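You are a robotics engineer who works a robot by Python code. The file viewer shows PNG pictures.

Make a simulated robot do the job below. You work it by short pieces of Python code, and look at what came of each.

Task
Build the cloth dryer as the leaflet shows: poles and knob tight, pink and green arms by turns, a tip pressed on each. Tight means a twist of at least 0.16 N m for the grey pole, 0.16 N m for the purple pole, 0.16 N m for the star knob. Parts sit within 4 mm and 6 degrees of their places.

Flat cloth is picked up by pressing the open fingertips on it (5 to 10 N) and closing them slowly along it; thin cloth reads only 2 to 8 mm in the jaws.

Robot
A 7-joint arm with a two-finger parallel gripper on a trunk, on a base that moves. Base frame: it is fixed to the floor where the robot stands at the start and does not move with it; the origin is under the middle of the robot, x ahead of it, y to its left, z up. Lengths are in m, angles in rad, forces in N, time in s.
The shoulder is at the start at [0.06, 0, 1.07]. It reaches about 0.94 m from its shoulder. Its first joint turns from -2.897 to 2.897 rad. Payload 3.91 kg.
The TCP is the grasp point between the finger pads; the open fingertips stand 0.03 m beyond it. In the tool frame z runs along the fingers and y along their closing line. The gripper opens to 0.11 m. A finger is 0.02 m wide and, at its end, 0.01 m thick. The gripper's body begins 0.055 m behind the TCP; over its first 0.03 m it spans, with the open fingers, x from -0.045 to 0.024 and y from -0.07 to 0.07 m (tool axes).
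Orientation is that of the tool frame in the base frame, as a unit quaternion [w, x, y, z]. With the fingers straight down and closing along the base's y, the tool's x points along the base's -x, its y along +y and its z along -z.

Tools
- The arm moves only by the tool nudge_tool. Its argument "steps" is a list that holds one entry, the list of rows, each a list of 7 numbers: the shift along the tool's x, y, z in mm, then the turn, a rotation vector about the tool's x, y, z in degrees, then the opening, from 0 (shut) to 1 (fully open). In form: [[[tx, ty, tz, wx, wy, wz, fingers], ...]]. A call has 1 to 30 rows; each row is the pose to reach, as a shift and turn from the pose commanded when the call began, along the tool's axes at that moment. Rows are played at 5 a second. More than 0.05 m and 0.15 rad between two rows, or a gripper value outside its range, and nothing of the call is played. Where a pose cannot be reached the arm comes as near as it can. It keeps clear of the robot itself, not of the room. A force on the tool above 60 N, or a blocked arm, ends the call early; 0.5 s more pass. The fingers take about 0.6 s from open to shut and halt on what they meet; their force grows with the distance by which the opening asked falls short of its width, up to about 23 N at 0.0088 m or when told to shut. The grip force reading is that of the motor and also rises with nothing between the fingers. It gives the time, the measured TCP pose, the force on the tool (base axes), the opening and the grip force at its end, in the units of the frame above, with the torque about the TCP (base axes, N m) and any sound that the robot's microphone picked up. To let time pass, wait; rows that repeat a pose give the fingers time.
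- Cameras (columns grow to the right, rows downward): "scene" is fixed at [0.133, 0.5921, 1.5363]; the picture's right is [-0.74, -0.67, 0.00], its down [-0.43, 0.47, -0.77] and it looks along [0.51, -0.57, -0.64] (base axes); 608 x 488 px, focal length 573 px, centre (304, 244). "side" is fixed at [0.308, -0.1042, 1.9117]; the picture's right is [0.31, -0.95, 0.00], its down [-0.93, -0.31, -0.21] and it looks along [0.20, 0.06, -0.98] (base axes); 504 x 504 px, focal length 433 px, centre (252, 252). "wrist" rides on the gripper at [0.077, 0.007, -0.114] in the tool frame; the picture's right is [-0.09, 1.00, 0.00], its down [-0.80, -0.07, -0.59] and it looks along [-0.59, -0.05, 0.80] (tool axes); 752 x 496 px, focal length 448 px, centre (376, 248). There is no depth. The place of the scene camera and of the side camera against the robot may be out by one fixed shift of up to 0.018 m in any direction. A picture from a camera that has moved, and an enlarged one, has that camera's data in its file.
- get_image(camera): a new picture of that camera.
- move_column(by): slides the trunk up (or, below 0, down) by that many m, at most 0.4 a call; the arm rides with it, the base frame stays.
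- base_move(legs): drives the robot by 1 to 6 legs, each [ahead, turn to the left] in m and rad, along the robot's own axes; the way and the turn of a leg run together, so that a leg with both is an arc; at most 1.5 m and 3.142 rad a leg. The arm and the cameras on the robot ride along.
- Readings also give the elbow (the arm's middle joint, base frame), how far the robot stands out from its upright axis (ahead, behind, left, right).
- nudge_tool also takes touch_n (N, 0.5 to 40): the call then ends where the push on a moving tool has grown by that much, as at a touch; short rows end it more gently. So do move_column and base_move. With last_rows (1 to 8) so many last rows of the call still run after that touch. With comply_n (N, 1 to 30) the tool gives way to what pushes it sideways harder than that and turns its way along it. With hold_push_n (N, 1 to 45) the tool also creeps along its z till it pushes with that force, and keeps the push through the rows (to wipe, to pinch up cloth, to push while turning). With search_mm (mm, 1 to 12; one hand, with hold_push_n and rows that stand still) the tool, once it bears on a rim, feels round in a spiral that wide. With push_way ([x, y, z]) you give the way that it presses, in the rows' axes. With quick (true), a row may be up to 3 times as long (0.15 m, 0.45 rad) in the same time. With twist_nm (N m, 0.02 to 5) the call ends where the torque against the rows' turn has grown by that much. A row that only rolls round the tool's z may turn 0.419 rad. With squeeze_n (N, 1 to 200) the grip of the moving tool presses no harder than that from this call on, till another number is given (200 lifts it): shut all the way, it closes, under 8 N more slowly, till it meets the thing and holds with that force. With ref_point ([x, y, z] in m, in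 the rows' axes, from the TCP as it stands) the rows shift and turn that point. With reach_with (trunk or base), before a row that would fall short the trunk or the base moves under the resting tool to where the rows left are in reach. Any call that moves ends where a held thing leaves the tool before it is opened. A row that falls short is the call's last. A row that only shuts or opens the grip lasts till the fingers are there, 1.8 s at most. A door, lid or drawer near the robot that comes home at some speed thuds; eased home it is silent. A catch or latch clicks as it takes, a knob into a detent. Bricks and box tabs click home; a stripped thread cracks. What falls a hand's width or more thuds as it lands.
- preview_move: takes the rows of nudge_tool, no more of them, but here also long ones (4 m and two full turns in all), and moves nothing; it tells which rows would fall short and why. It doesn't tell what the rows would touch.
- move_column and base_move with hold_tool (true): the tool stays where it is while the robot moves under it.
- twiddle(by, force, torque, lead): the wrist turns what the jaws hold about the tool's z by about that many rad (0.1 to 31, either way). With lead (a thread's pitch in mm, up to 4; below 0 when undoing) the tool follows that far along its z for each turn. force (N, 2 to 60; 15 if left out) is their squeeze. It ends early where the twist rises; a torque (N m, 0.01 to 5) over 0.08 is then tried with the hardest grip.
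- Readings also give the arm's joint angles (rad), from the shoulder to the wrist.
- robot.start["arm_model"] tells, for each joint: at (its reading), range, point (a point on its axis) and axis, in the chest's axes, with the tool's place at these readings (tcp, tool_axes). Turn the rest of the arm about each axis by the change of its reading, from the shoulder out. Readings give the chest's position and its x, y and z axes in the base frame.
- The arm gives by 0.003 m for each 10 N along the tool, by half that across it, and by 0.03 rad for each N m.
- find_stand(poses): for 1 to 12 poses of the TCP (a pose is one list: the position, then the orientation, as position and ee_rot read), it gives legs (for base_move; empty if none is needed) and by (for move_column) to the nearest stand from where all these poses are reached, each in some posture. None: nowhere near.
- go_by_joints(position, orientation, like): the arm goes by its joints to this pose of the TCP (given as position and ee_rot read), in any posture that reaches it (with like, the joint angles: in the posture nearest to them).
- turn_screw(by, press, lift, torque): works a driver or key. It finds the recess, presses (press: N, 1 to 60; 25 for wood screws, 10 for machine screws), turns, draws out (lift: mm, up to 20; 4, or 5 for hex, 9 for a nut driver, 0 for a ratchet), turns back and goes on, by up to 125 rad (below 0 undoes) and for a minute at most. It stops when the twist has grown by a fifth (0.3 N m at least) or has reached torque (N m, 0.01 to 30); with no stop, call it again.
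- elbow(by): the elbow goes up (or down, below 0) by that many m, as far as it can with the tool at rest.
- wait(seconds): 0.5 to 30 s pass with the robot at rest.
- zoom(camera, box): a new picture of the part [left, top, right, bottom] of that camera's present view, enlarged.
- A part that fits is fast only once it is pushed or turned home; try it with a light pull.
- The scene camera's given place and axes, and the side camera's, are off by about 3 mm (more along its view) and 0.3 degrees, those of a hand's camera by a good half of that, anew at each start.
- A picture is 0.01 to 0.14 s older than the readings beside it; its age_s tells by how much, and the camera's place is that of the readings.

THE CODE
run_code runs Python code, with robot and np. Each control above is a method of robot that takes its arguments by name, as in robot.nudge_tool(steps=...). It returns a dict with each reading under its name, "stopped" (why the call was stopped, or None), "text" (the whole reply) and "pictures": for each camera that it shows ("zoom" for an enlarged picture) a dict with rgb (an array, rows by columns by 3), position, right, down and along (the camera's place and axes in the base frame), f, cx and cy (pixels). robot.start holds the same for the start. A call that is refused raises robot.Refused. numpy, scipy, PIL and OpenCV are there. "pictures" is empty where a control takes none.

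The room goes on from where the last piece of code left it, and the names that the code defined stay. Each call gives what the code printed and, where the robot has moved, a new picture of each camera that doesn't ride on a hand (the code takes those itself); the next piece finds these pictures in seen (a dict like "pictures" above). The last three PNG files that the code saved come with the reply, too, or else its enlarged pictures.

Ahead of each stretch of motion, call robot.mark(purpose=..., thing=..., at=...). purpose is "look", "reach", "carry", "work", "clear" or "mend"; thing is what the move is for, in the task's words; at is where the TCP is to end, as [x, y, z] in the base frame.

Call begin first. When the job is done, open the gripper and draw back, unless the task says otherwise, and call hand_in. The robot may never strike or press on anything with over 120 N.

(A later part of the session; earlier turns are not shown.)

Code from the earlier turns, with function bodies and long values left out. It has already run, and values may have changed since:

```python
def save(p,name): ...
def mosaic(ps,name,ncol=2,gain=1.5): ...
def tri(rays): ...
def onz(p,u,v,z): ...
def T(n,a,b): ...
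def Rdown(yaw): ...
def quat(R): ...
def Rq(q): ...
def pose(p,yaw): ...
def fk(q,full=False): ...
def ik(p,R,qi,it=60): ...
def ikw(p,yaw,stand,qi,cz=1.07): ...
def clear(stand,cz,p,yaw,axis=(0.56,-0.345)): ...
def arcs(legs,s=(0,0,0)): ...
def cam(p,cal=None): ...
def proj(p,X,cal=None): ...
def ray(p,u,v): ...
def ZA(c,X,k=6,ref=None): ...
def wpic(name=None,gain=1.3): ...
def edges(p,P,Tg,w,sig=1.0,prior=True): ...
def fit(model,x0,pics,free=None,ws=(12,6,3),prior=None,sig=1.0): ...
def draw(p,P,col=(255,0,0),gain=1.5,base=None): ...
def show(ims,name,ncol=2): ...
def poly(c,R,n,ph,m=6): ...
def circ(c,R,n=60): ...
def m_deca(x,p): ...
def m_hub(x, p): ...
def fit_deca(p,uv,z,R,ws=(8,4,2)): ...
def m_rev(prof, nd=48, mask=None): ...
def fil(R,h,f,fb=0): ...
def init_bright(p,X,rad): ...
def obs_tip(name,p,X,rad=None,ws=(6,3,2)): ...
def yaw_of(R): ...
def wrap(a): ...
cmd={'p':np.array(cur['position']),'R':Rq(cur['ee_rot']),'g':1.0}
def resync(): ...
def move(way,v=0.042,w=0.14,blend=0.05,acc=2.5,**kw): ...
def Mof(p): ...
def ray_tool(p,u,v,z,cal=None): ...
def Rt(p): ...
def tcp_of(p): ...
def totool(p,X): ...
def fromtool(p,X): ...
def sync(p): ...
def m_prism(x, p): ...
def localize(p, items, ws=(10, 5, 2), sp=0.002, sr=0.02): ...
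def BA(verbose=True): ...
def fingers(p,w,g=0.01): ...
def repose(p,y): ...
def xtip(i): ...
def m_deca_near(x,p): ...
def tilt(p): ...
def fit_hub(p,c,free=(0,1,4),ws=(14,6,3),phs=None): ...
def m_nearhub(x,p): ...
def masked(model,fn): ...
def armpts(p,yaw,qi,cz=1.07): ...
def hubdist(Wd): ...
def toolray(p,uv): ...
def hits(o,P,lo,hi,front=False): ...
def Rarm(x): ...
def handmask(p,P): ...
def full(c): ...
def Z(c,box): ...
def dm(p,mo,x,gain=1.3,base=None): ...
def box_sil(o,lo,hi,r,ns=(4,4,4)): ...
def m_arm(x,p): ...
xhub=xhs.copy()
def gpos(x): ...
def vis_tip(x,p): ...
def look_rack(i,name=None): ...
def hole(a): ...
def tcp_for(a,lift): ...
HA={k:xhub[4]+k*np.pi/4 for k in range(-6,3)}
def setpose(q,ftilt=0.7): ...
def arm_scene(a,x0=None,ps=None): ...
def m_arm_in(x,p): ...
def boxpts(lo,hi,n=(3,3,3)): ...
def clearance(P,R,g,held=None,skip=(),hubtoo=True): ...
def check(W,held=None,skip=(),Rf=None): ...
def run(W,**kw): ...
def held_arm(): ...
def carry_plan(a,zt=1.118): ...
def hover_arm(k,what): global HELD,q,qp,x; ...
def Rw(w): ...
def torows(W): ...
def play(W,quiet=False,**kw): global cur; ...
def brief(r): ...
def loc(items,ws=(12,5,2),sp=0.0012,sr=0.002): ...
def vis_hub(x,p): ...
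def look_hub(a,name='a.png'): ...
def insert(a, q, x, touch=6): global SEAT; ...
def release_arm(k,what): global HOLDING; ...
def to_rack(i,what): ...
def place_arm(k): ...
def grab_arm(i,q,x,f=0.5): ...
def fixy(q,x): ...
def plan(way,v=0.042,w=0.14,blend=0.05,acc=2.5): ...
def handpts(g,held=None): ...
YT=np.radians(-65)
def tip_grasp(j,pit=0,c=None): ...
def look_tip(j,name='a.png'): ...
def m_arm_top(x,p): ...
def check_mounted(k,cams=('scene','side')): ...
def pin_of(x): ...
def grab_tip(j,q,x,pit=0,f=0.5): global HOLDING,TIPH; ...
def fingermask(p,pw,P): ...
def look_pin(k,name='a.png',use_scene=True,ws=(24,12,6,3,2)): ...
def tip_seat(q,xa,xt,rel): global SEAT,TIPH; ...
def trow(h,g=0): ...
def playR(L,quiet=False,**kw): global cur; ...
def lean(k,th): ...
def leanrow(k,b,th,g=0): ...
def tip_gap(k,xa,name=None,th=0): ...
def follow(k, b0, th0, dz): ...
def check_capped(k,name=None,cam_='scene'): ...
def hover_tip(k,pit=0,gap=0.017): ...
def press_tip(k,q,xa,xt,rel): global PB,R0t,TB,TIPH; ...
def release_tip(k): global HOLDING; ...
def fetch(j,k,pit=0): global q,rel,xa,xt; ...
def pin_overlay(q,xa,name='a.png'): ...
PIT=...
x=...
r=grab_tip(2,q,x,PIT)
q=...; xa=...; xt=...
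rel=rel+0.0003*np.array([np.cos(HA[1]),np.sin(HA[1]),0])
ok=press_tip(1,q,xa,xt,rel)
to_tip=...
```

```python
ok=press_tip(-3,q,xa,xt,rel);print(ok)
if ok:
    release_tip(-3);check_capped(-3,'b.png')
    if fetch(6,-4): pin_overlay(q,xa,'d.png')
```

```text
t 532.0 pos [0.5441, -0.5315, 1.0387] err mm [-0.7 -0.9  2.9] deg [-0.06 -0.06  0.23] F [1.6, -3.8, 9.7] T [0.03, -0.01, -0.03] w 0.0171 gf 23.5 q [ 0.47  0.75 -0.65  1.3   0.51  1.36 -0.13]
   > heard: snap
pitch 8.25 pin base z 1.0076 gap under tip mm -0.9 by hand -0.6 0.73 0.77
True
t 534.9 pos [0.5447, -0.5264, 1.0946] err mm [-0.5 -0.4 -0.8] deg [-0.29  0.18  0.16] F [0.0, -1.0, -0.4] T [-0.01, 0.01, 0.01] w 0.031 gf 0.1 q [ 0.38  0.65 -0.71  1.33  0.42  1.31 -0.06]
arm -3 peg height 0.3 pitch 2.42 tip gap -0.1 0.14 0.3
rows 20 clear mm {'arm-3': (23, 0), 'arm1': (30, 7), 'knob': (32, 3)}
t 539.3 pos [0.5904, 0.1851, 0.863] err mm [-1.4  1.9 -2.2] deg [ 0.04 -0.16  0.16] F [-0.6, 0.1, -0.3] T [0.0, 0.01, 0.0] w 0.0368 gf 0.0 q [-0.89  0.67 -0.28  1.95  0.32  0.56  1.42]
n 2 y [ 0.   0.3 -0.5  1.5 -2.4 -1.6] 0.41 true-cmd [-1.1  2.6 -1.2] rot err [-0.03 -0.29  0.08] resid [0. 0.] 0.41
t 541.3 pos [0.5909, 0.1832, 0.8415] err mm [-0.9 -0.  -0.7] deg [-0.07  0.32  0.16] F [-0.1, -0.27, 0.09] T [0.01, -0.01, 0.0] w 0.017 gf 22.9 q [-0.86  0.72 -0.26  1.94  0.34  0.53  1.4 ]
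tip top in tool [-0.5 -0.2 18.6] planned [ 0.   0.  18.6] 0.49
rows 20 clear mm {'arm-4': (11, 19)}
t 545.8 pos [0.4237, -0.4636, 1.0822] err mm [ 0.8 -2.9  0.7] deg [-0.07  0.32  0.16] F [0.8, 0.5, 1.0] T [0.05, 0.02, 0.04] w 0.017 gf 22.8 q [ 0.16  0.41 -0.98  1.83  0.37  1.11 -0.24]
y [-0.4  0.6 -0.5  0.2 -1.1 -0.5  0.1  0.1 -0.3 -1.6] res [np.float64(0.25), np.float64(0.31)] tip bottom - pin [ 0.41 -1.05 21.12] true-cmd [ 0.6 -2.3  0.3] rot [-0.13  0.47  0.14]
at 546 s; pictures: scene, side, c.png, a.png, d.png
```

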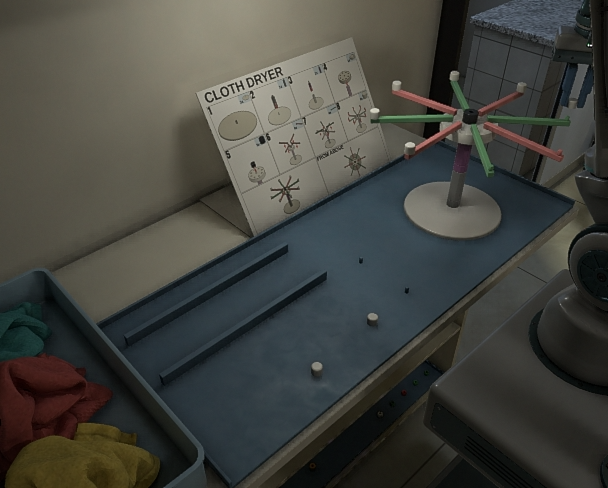

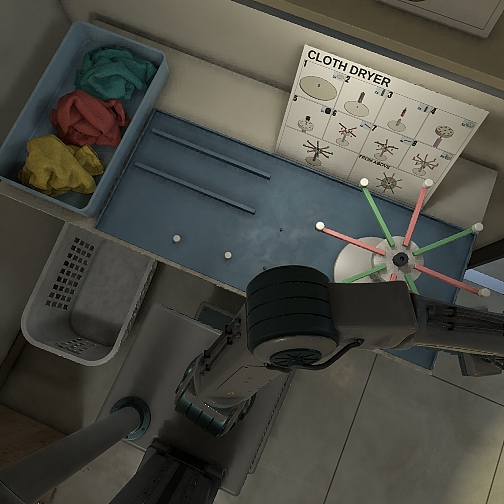

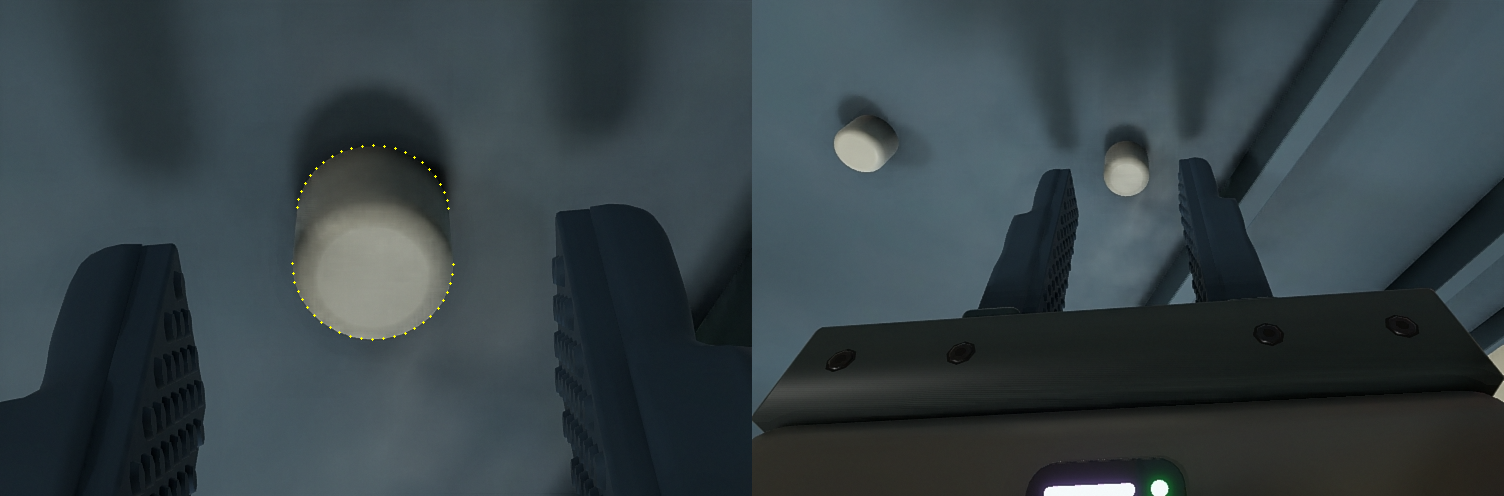

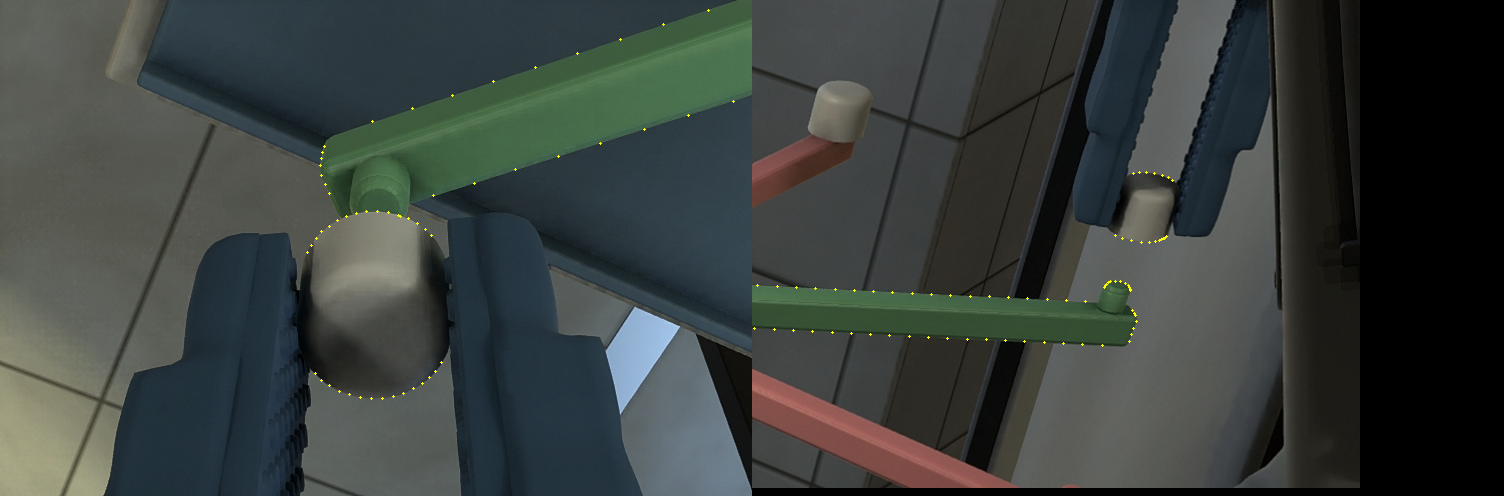

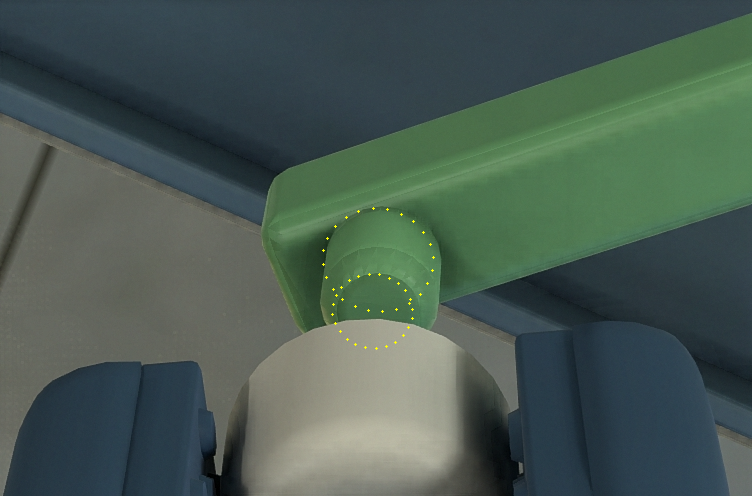

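```python
rel=rel+0.0003*np.array([np.cos(HA[-4]),np.sin(HA[-4]),0])
ok=press_tip(-4,q,xa,xt,rel);print(ok)
if ok:
    release_tip(-4);check_capped(-4,'b.png')
    if fetch(7,-5): pin_overlay(q,xa,'d.png')
```

```text
t 549.0 pos [0.4178, -0.4641, 1.0402] err mm [-1.9  0.8  3.7] deg [-0.27  0.2   0.03] F [-0.6, -0.2, 9.2] T [0.01, -0.05, 0.03] w 0.017 gf 22.7 q [ 0.3   0.46 -0.9   1.87  0.54  1.09 -0.41]
   > heard: snap
pitch 7.47 pin base z 1.0091 gap under tip mm -2.2 by hand -1.3 1.47 0.45
True
t 551.9 pos [0.4236, -0.4614, 1.0969] err mm [0.2 0.4 1. ] deg [-0.07  0.32  0.16] F [-0.1, 0.9, -0.6] T [-0.01, 0.04, -0.01] w 0.0309 gf 0.0 q [ 0.13  0.38 -1.    1.81  0.35  1.14 -0.22]
arm -4 peg height 0.5 pitch 2.36 tip gap -0.3 0.18 1.23
rows 19 clear mm {'arm-5': (39, 3), 'arm2': (37, 6), 'arm-4': (24, 0)}
t 556.1 pos [0.4934, 0.1599, 0.8644] err mm [-0.7  0.7 -0.8] deg [0.03 0.25 0.32] F [-0.2, -0.8, 0.6] T [0.0, -0.03, 0.0] w 0.0362 gf 0.0 q [-0.86  0.52 -0.13  2.26  0.18  0.38  1.61]
n 1 y [-0.3  0.9  0.8  0.2  0.   0. ] 0.26 true-cmd [-0.7  2.2 -0.6] rot err [0.02 0.26 0.15] resid [ 0. -0.] 0.27
t 558.3 pos [0.4924, 0.1563, 0.8418] err mm [-1.7 -2.9 -0.4] deg [ 0.22  0.13 -0.09] F [-0.05, -0.13, -0.19] T [-0.02, -0.01, 0.03] w 0.0168 gf 23.1 q [-0.84  0.57 -0.11  2.26  0.2   0.31  1.6 ]
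tip top in tool [-0.2 -0.1 18.6] planned [ 0.   0.  18.6] 0.33
rows 17 clear mm {'arm-5': (11, 16)}
t 562.2 pos [0.3813, -0.3332, 1.0827] err mm [-0.3 -1.9  1.2] deg [ 0.22  0.13 -0.09] F [0.3, -0.2, -0.4] T [0.0, -0.01, 0.0] w 0.0168 gf 22.7 q [-0.58 -0.28 -1.26  2.23 -0.31  1.02  0.54]
y [-0.8 -0.1 -0.5 -0.1 -0.2  0.3 -0.2 -0.   0.2  2.8] res [np.float64(0.22), np.float64(0.33)] tip bottom - pin [-1.2  -1.06 20.93] true-cmd [-1.6 -1.1  1.4] rot [ 0.12  0.06 -0.17]
at 562 s; pictures: scene, side, c.png, a.png, d.png
```

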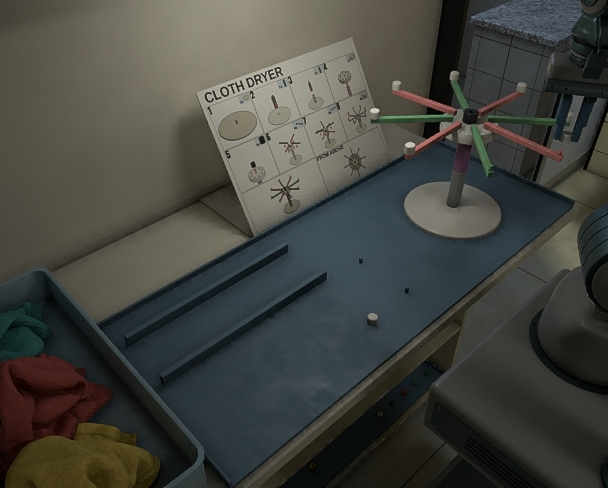

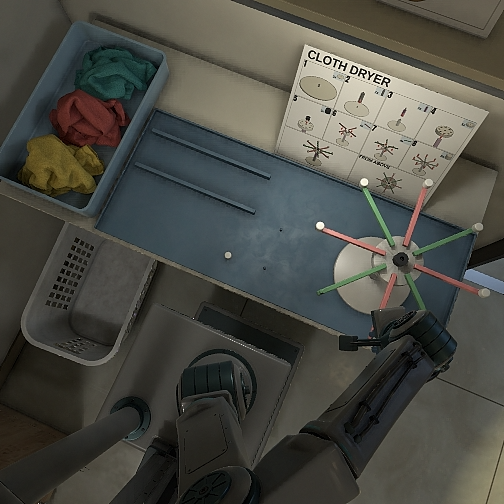

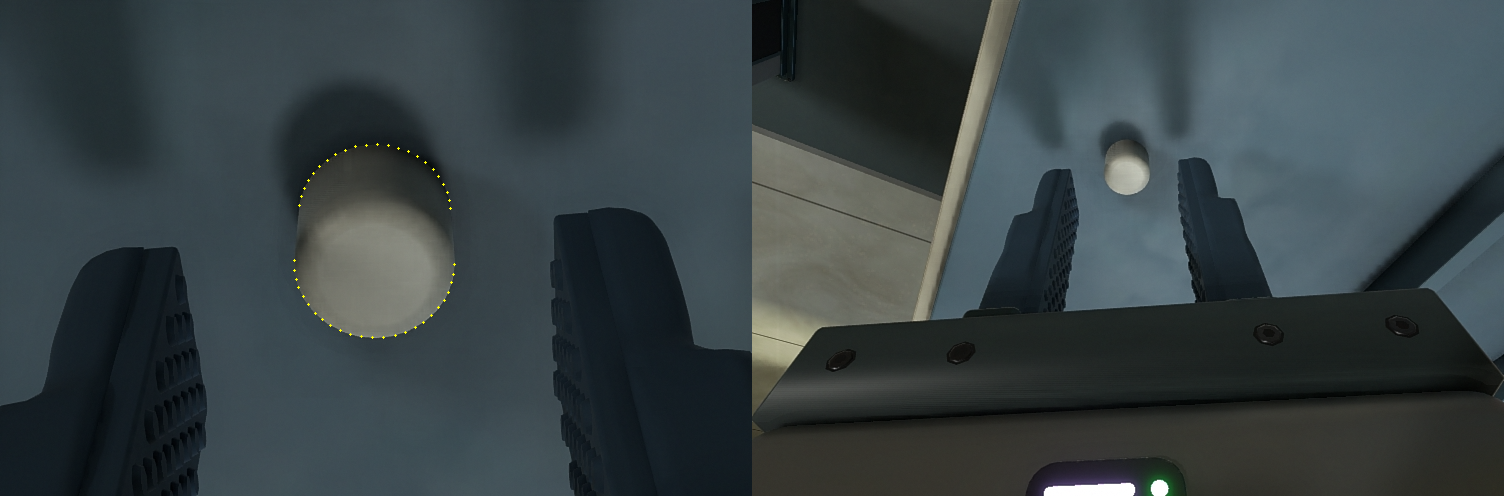

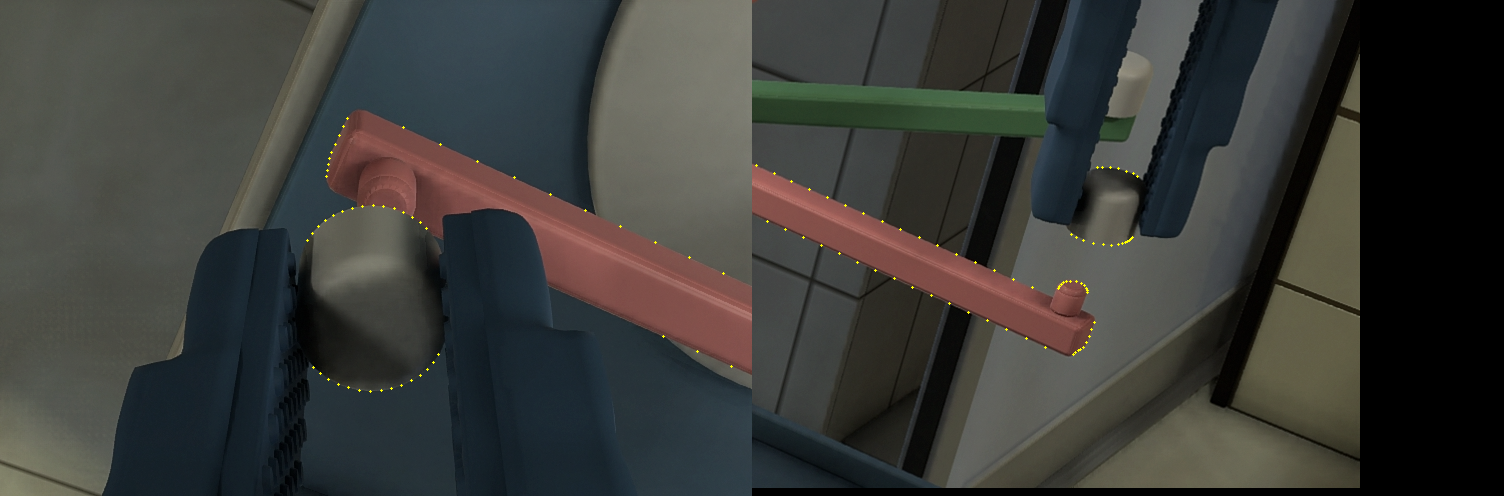

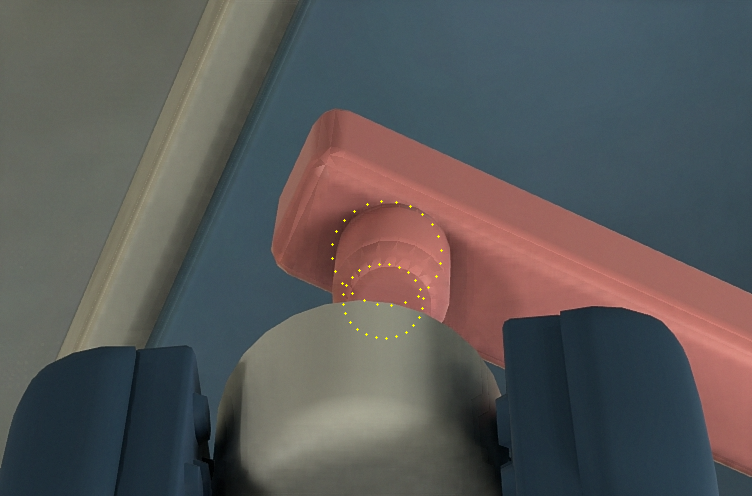

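```python
rel=rel+0.0004*np.array([np.cos(HA[-5]),np.sin(HA[-5]),0])
ok=press_tip(-5,q,xa,xt,rel);print(ok)
if ok:
    release_tip(-5);check_capped(-5,'b.png')
    def to_tip(j,pit=0):
        g=tip_grasp(j,pit);p=cmd['p'].copy()
        mid=np.array([0.47,-0.08,1.105])
        W=plan([(*mid,YT,0.33,0),(g[0],g[1],0.96,YT,0.33,pit),(g[0],g[1],g[2]+0.023)],v=0.046,w=0.148,blend=0.05,acc=2)
        b=check(W,Rf=Rw)
        if min(v for n,(v,_) in b.items())<0.012: print('too close');return None
        pv=robot.preview_move(steps=[torows(W)])['text']
        if pv!='every row is in reach': print(pv);return None
        robot.mark(purpose='reach',thing='tip',at=[float(v) for v in g])
        return run(W)
    if fetch(5,2): pin_overlay(q,xa,'d.png')
```

```text
t 565.4 pos [0.3773, -0.3319, 1.0397] err mm [ 0.4 -0.9  2.1] deg [ 0.03  0.15 -0.28] F [-4.0, -0.4, 10.3] T [-0.03, -0.02, -0.03] w 0.0168 gf 23.3 q [-0.6  -0.32 -1.34  2.35 -0.32  0.79  0.51]
   > heard: snap
pitch 8.13 pin base z 1.0083 gap under tip mm -1.2 by hand -1.7 1.22 0.46
True
t 568.3 pos [0.3824, -0.333, 1.0963] err mm [ 0.7 -1.6 -0.9] deg [ 0.28  0.23 -0.25] F [0.1, 0.5, 0.2] T [0.03, -0.03, -0.03] w 0.0306 gf 0.0 q [-0.55 -0.3  -1.21  2.2  -0.31  1.08  0.56]
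arm -5 peg height 1.1 pitch 2.47 tip gap 0.1 0.38 1.77
rows 14 clear mm {'arm-5': (25, 0), 'arm2': (36, 2)}
t 571.5 pos [0.494, 0.0211, 0.8647] err mm [ 1.   2.1 -0.5] deg [ 0.16  0.04 -0.5 ] F [-0.1, -0.2, 0.0] T [-0.01, 0.02, 0.02] w 0.036 gf 0.1 q [-0.58  0.44 -0.22  2.46  0.39  0.26  1.04]
n 1 y [-1.5  0.2 -0.1  0.   0.4 -0. ] 0.16 true-cmd [ 0.7  1.3 -0.7] rot err [ 0.31 -0.   -0.4 ] resid [0. 0.] 0.16
t 573.5 pos [0.4934, 0.0184, 0.8416] err mm [ 0.4 -0.6 -0.6] deg [-0.23  0.28  0.16] F [0.06, -0.21, 0.04] T [0.02, -0.01, -0.01] w 0.0173 gf 22.6 q [-0.53  0.51 -0.17  2.46  0.42  0.2   1.01]
tip top in tool [ 0.3 -0.1 18.6] planned [ 0.   0.  18.6] 0.53
rows 12 clear mm {'arm2': (11, 11)}
t 576.4 pos [0.4459, -0.2122, 1.0824] err mm [ 0.  -0.8  0.9] deg [-0.1   0.06  0.16] F [-0.3, -0.3, -0.3] T [-0.03, 0.0, -0.04] w 0.0173 gf 23.1 q [-0.58 -0.24 -0.86  2.31 -0.22  1.    0.88]
y [ 0.1 -0.7  1.1 -0.8  0.  -0.2 -0.5  0.   0.9 -0.3] res [np.float64(0.18), np.float64(0.16)] tip bottom - pin [ 2.46 -2.47 20.95] true-cmd [ 1.3 -1.8  1.6] rot [-0.2   0.05  0.1 ]
at 576 s; pictures: scene, side, c.png, a.png, d.png
```

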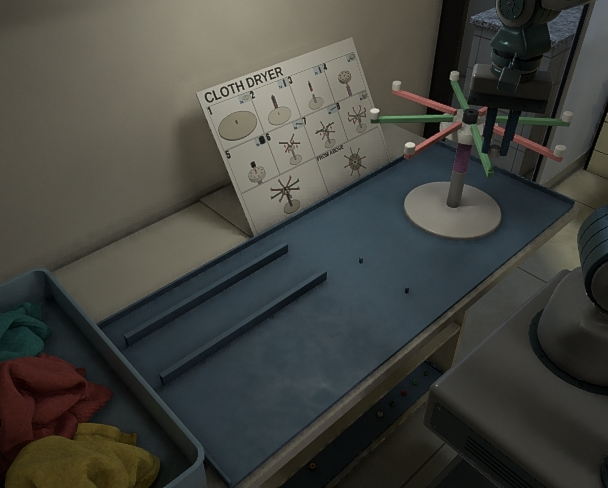

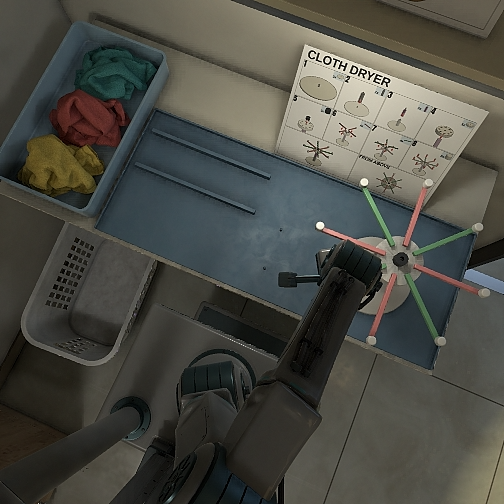

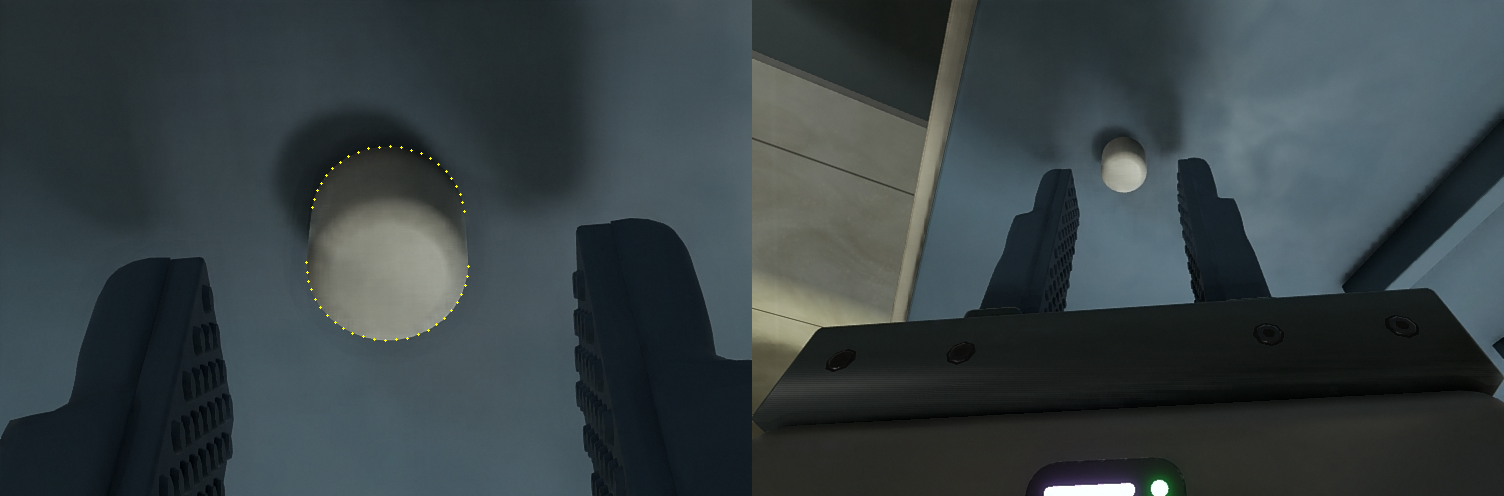

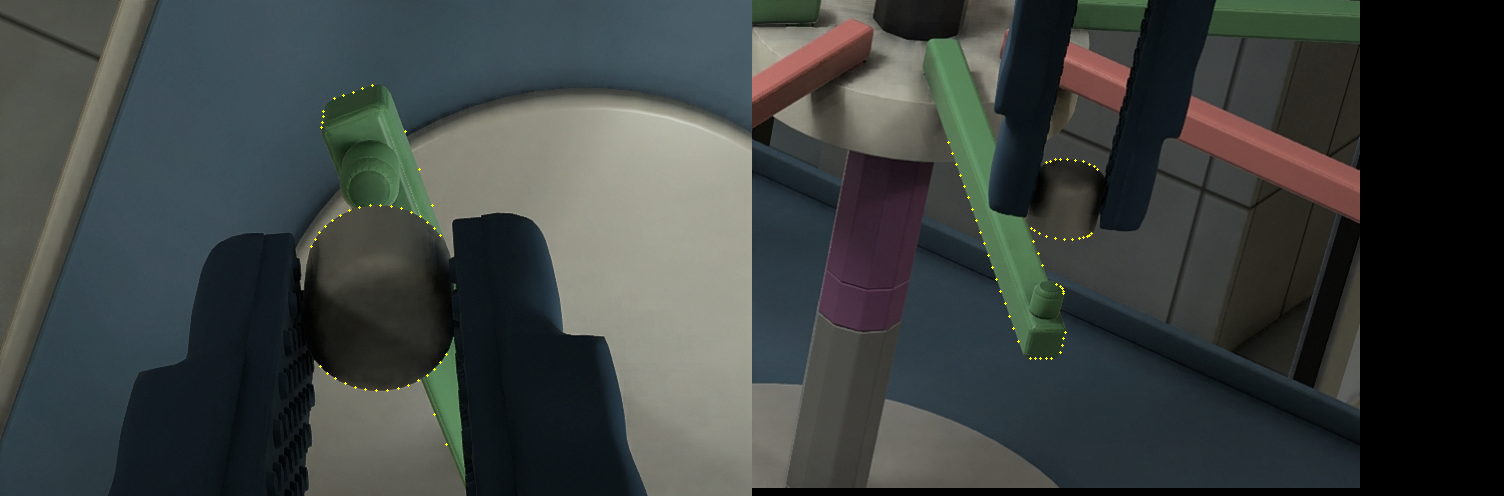

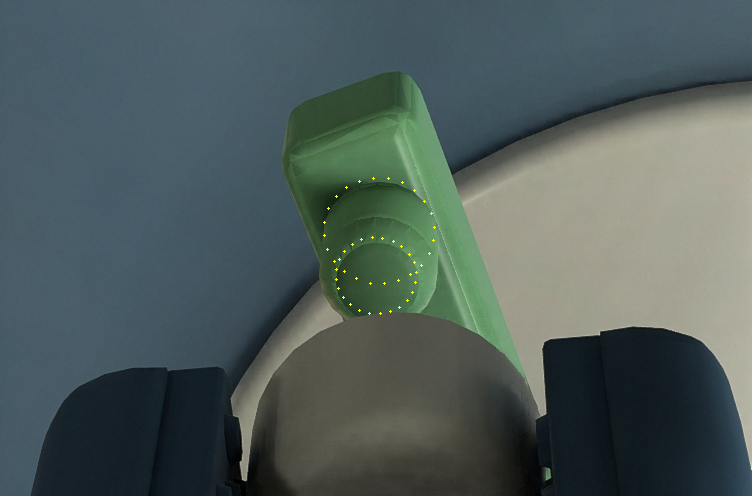

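```python
rel=rel+0.0003*np.array([np.cos(HA[2]),np.sin(HA[2]),0])
ok=press_tip(2,q,xa,xt,rel);print(ok)
if ok:
    release_tip(2)
    ims=[check_capped(k) for k in (0,-1,-2,1)]
    show(ims,'a.png')
    mosaic([ZA('scene',xhub[:3],6)],'c.png',1,1.5)
```

```text
t 579.8 pos [0.4418, -0.2067, 1.0406] err mm [0.  0.5 2.8] deg [-0.21 -0.14  0.14] F [-1.2, 0.8, 10.1] T [-0.03, 0.01, 0.03] w 0.0173 gf 23.1 q [-0.52 -0.24 -0.78  2.47 -0.35  0.75  1.02]
   > heard: snap
pitch 9.08 pin base z 1.0055 gap under tip mm 0.1 by hand 0.2 0.6 0.83
True
t 582.6 pos [0.4442, -0.2103, 1.0969] err mm [-0.7  0.7 -0.5] deg [-0.25  0.03  0.16] F [0.1, 0.0, -0.9] T [0.02, -0.03, -0.01] w 0.0312 gf 0.0 q [-0.57 -0.28 -0.83  2.29 -0.24  1.05  0.91]
arm 0 peg height 0.9 pitch 2.29 tip gap -0.2 0.24 0.54
arm -1 peg height 0.2 pitch 2.2 tip gap -0.2 0.33 0.63
arm -2 peg height 0.7 pitch 2.23 tip gap -0.4 0.31 0.73
arm 1 peg height 0.8 pitch 2.27 tip gap 0.2 0.35 0.61
at 583 s; pictures: scene, side, b.png, a.png, c.png
```

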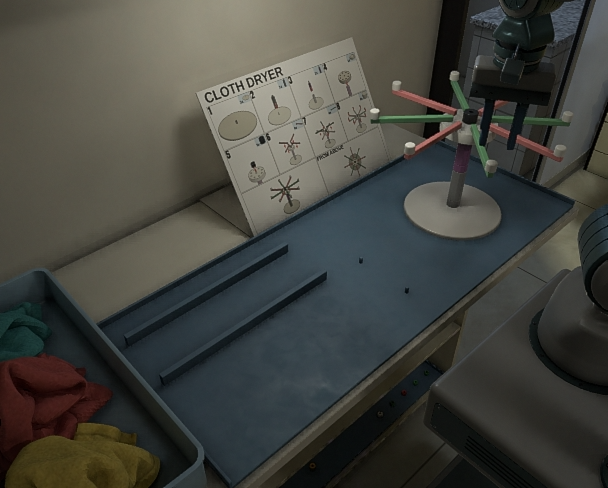

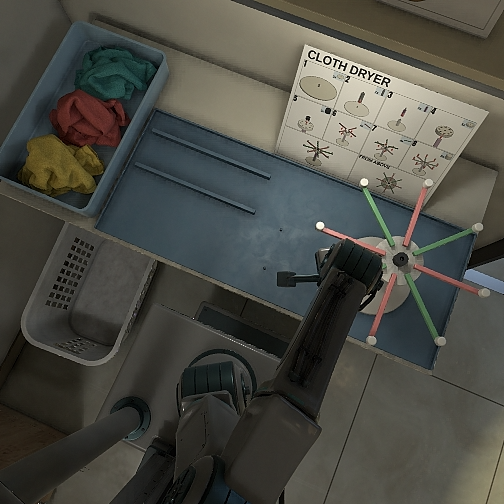

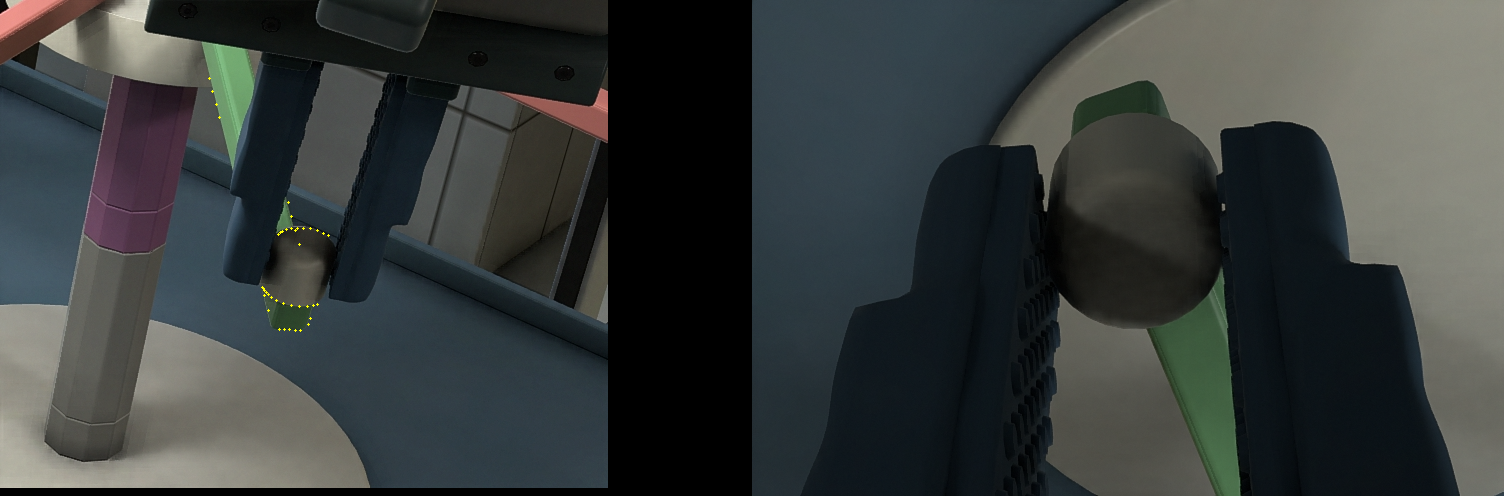

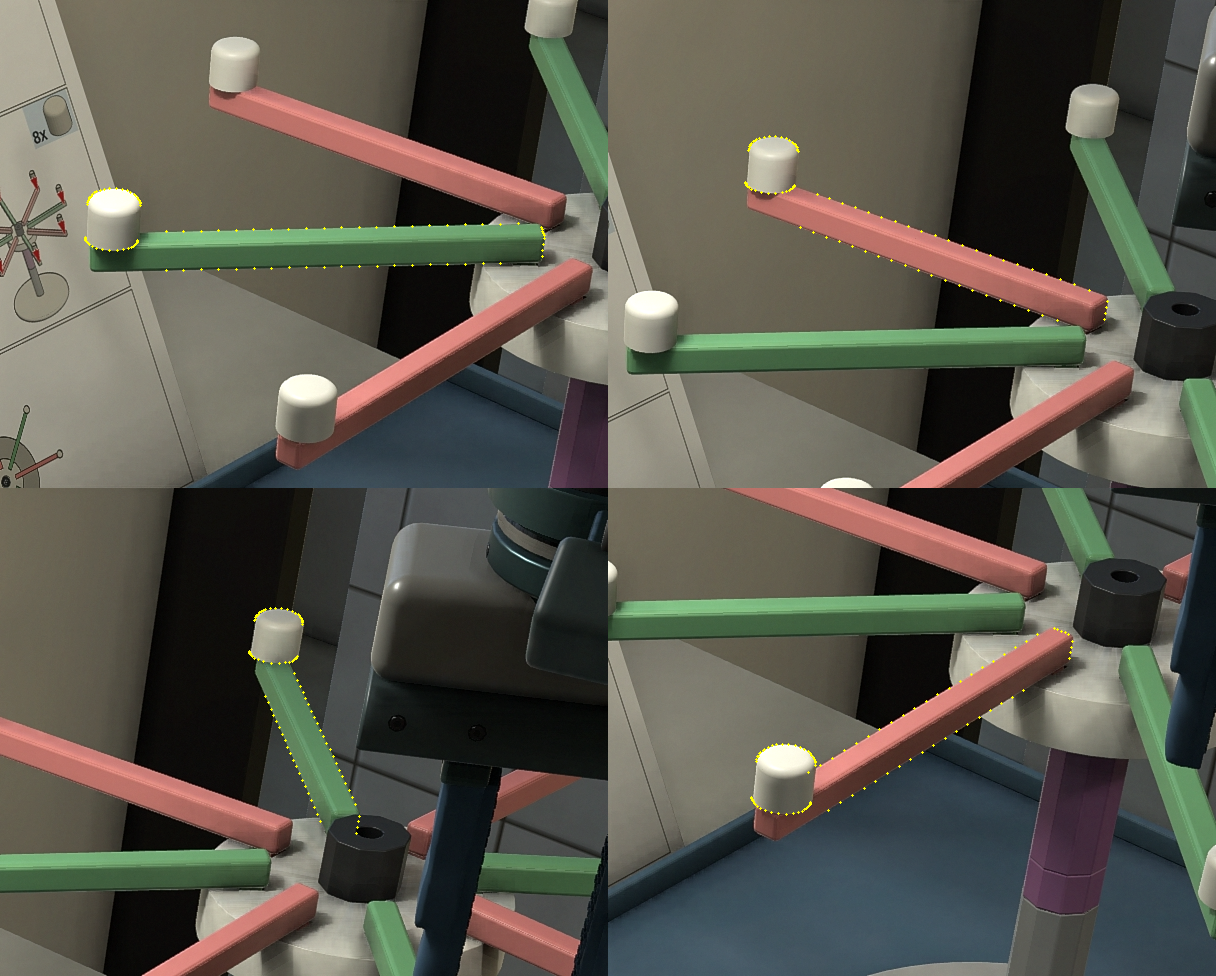

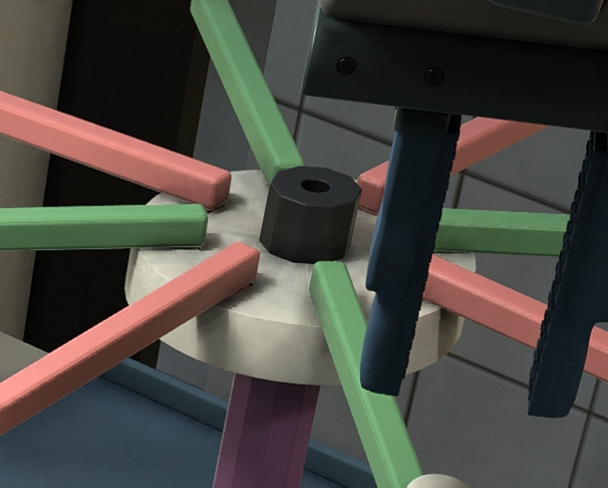

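```python
print(cmd, YT)
way=[(0.46,-0.12,1.14,YT,0.7),(0.47,0.05,1.15,YT,1.0)]
W=plan(way)
print(len(W)); print(W[0],W[-1])
try: print(check(W,Rf=Rw))
except Exception as e: print('check',e)
print(robot.preview_move(steps=[torows(W)])['text'])
```

```text
{'p': array([ 0.4449, -0.211 ,  1.0974]), 'R': array([[-0.4226,  0.9063,  0.    ],
       [ 0.9063,  0.4226,  0.    ],
       [ 0.    ,  0.    , -1.    ]]), 'g': 0.28, 'yaw': np.float64(-1.1344640137963142), 'pitch': np.float64(0.0)} -1.1344640137963142
9
[ 0.4462 -0.2034  1.1009 -1.1345  0.3152  0.    ] [ 0.47    0.05    1.15   -1.1345  1.      0.    ]
rows 9 clear mm {'arm2': (29, 0)}
{'arm-1': (np.float64(0.18950415217928657), 0.0), 'arm-3': (np.float64(0.19792640433793537), 0.0), 'arm1': (np.float64(0.08740517106480385), 1.3333333333333333), 'arm-5': (np.float64(0.1081328228193979), 0.0), 'arm2': (np.float64(0.02870143405691983), 0.0), 'arm-4': (np.float64(0.17730676769629033), 0.0), 'arm-2': (np.float64(0.20359101978526015), 0.0), 'arm0': (np.float64(0.1665212565642675), 0.0), 'hub': (np.float64(0.12893583025954222), 0.0), 'knob': (np.float64(0.1584625317202411), 0.0), 'leaflet': (np.float64(0.39034563861165267), 5.666666666666667), 'bin': (np.float64(0.36990150492009943), 8.0)}
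every row is in reach
at 583 s; pictures: scene, side
```

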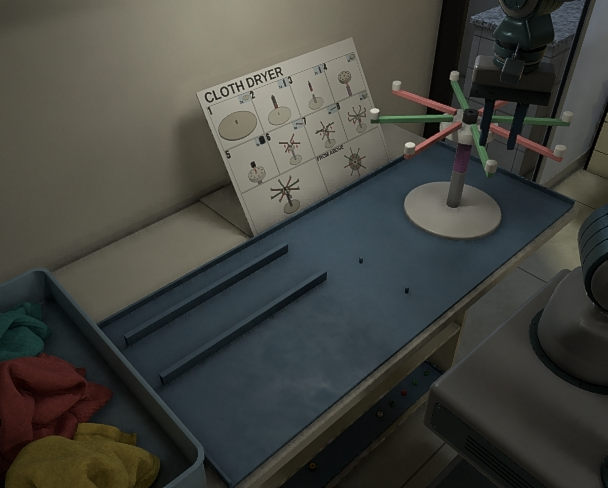

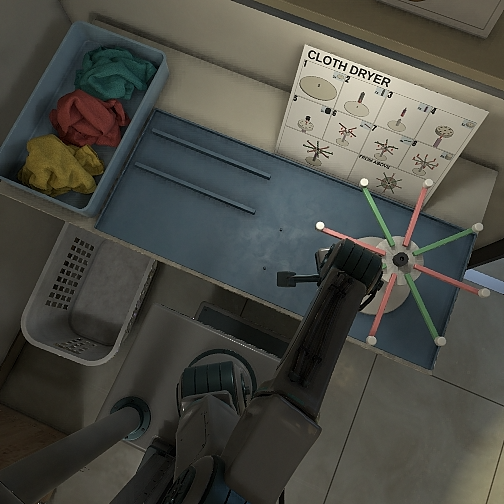

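```python
robot.mark(purpose='clear',thing='cloth dryer',at=[0.47,0.05,1.15])
r=move(way)
print(r['text'])
ims=[]
for k in (2,-3,-4,-5,0,1,-1,-2):
    try:
        ims.append(check_capped(k))
    except Exception as e: print(k,e)
print([getattr(i,'size',None) if not hasattr(i,'shape') else i.shape for i in ims])
```

```text
t 584.9 pos [0.4685, 0.0495, 1.1476] err mm [-1.5 -0.5 -2.4] deg [-0.04  0.16  0.07] F [1.0, 0.2, 0.2] T [-0.04, -0.02, 0.06] w 0.1081 gf 0.0 q [-0.77 -0.2  -0.22  2.15 -0.05  1.19  1.6 ]
time_s: 584.9
position: [0.4685, 0.0495, 1.1476]
ee_rot: [-0.001, 0.537, 0.844, -0.001]
force: [1.0, 0.2, 0.2]
torque: [-0.04, -0.02, 0.06]
grip_width: 0.1081
grip_force: 0.0
joint angles: [-0.766, -0.197, -0.223, 2.147, -0.047, 1.189, 1.599]
elbow: [0.1666, -0.0991, 1.452]
joints allow a turn about the tool's z of: [1.396, -5.76]
trunk travel left (down, up): [-0.515, 0.095]
robot x, y, heading: [0.1285, -0.0645, -0.101]
stands out: [0.39, 0.253, 0.258, 0.258]
chest position: [0.1318, -0.063, 1.07]
chest axes: [[0.995, -0.1001, 0.0], [0.1001, 0.995, -0.0001], [0.0, 0.0001, 1.0]]
arm 2 peg height 0.9 pitch 2.66 tip gap 0.8 0.38 0.57
arm -3 peg height 0.3 pitch 2.4 tip gap -0.0 0.1 0.37
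arm -4 peg height 0.4 pitch 2.31 tip gap -0.3 0.26 1.39
arm -5 peg height 1.0 pitch 2.37 tip gap -0.0 0.41 1.62
arm 0 peg height -4.1 pitch -1.71 tip gap -2.4 0.85 1.4
arm 1 peg height 0.8 pitch 2.27 tip gap 0.2 0.23 0.66
arm -1 peg height 0.2 pitch 1.99 tip gap 2.6 0.52 0.71
arm -2 peg height 0.7 pitch 2.23 tip gap -0.4 0.29 0.74
[(488, 608, 3), (488, 608, 3), (488, 608, 3), (488, 608, 3), (488, 608, 3), (488, 608, 3), (488, 608, 3), (488, 608, 3)]
at 585 s; pictures: scene, side, 677_zoom.png, 678_zoom.png, 679_zoom.png
```

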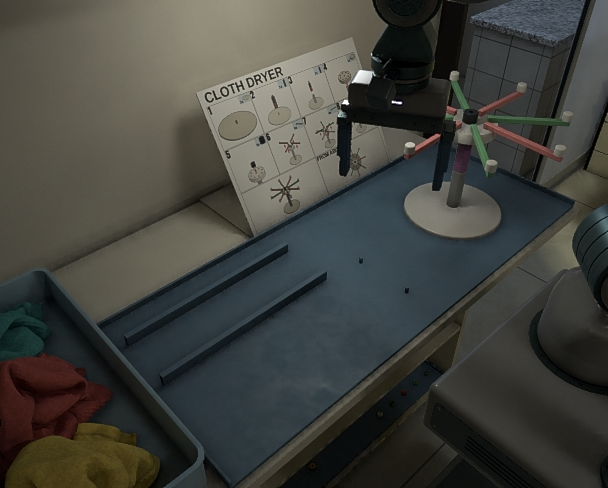

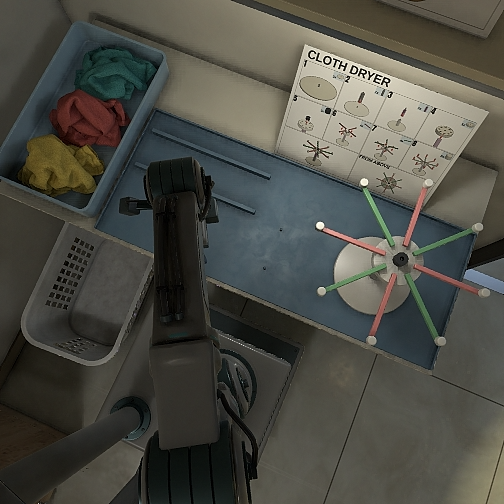

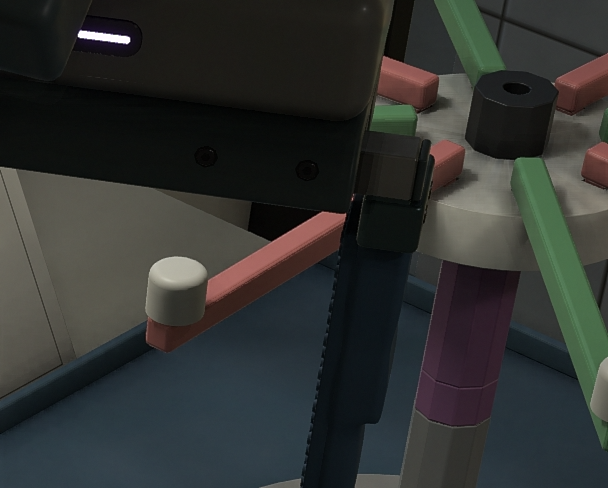

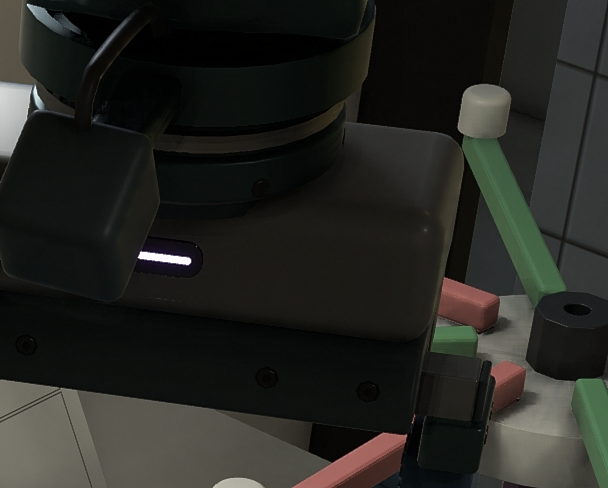

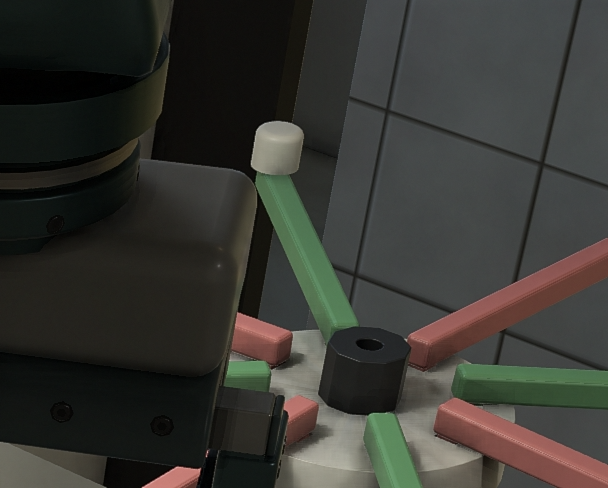

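```python
a=Z('side',[300,160,504,364]); b=Z('scene',[390,60,600,245]); c=Z('side',[275,40,490,220])
from PIL import Image
Image.fromarray(a['rgb']).resize((1008,1008),Image.LANCZOS).save('fin_a.png')
show([b['rgb'],ims[0]],'fin_b.png',2)
Image.fromarray(c['rgb']).resize((1008,1008),Image.LANCZOS).save('fin_c.png')
```

```text
at 585 s; pictures: fin_a.png, fin_b.png, fin_c.png
```

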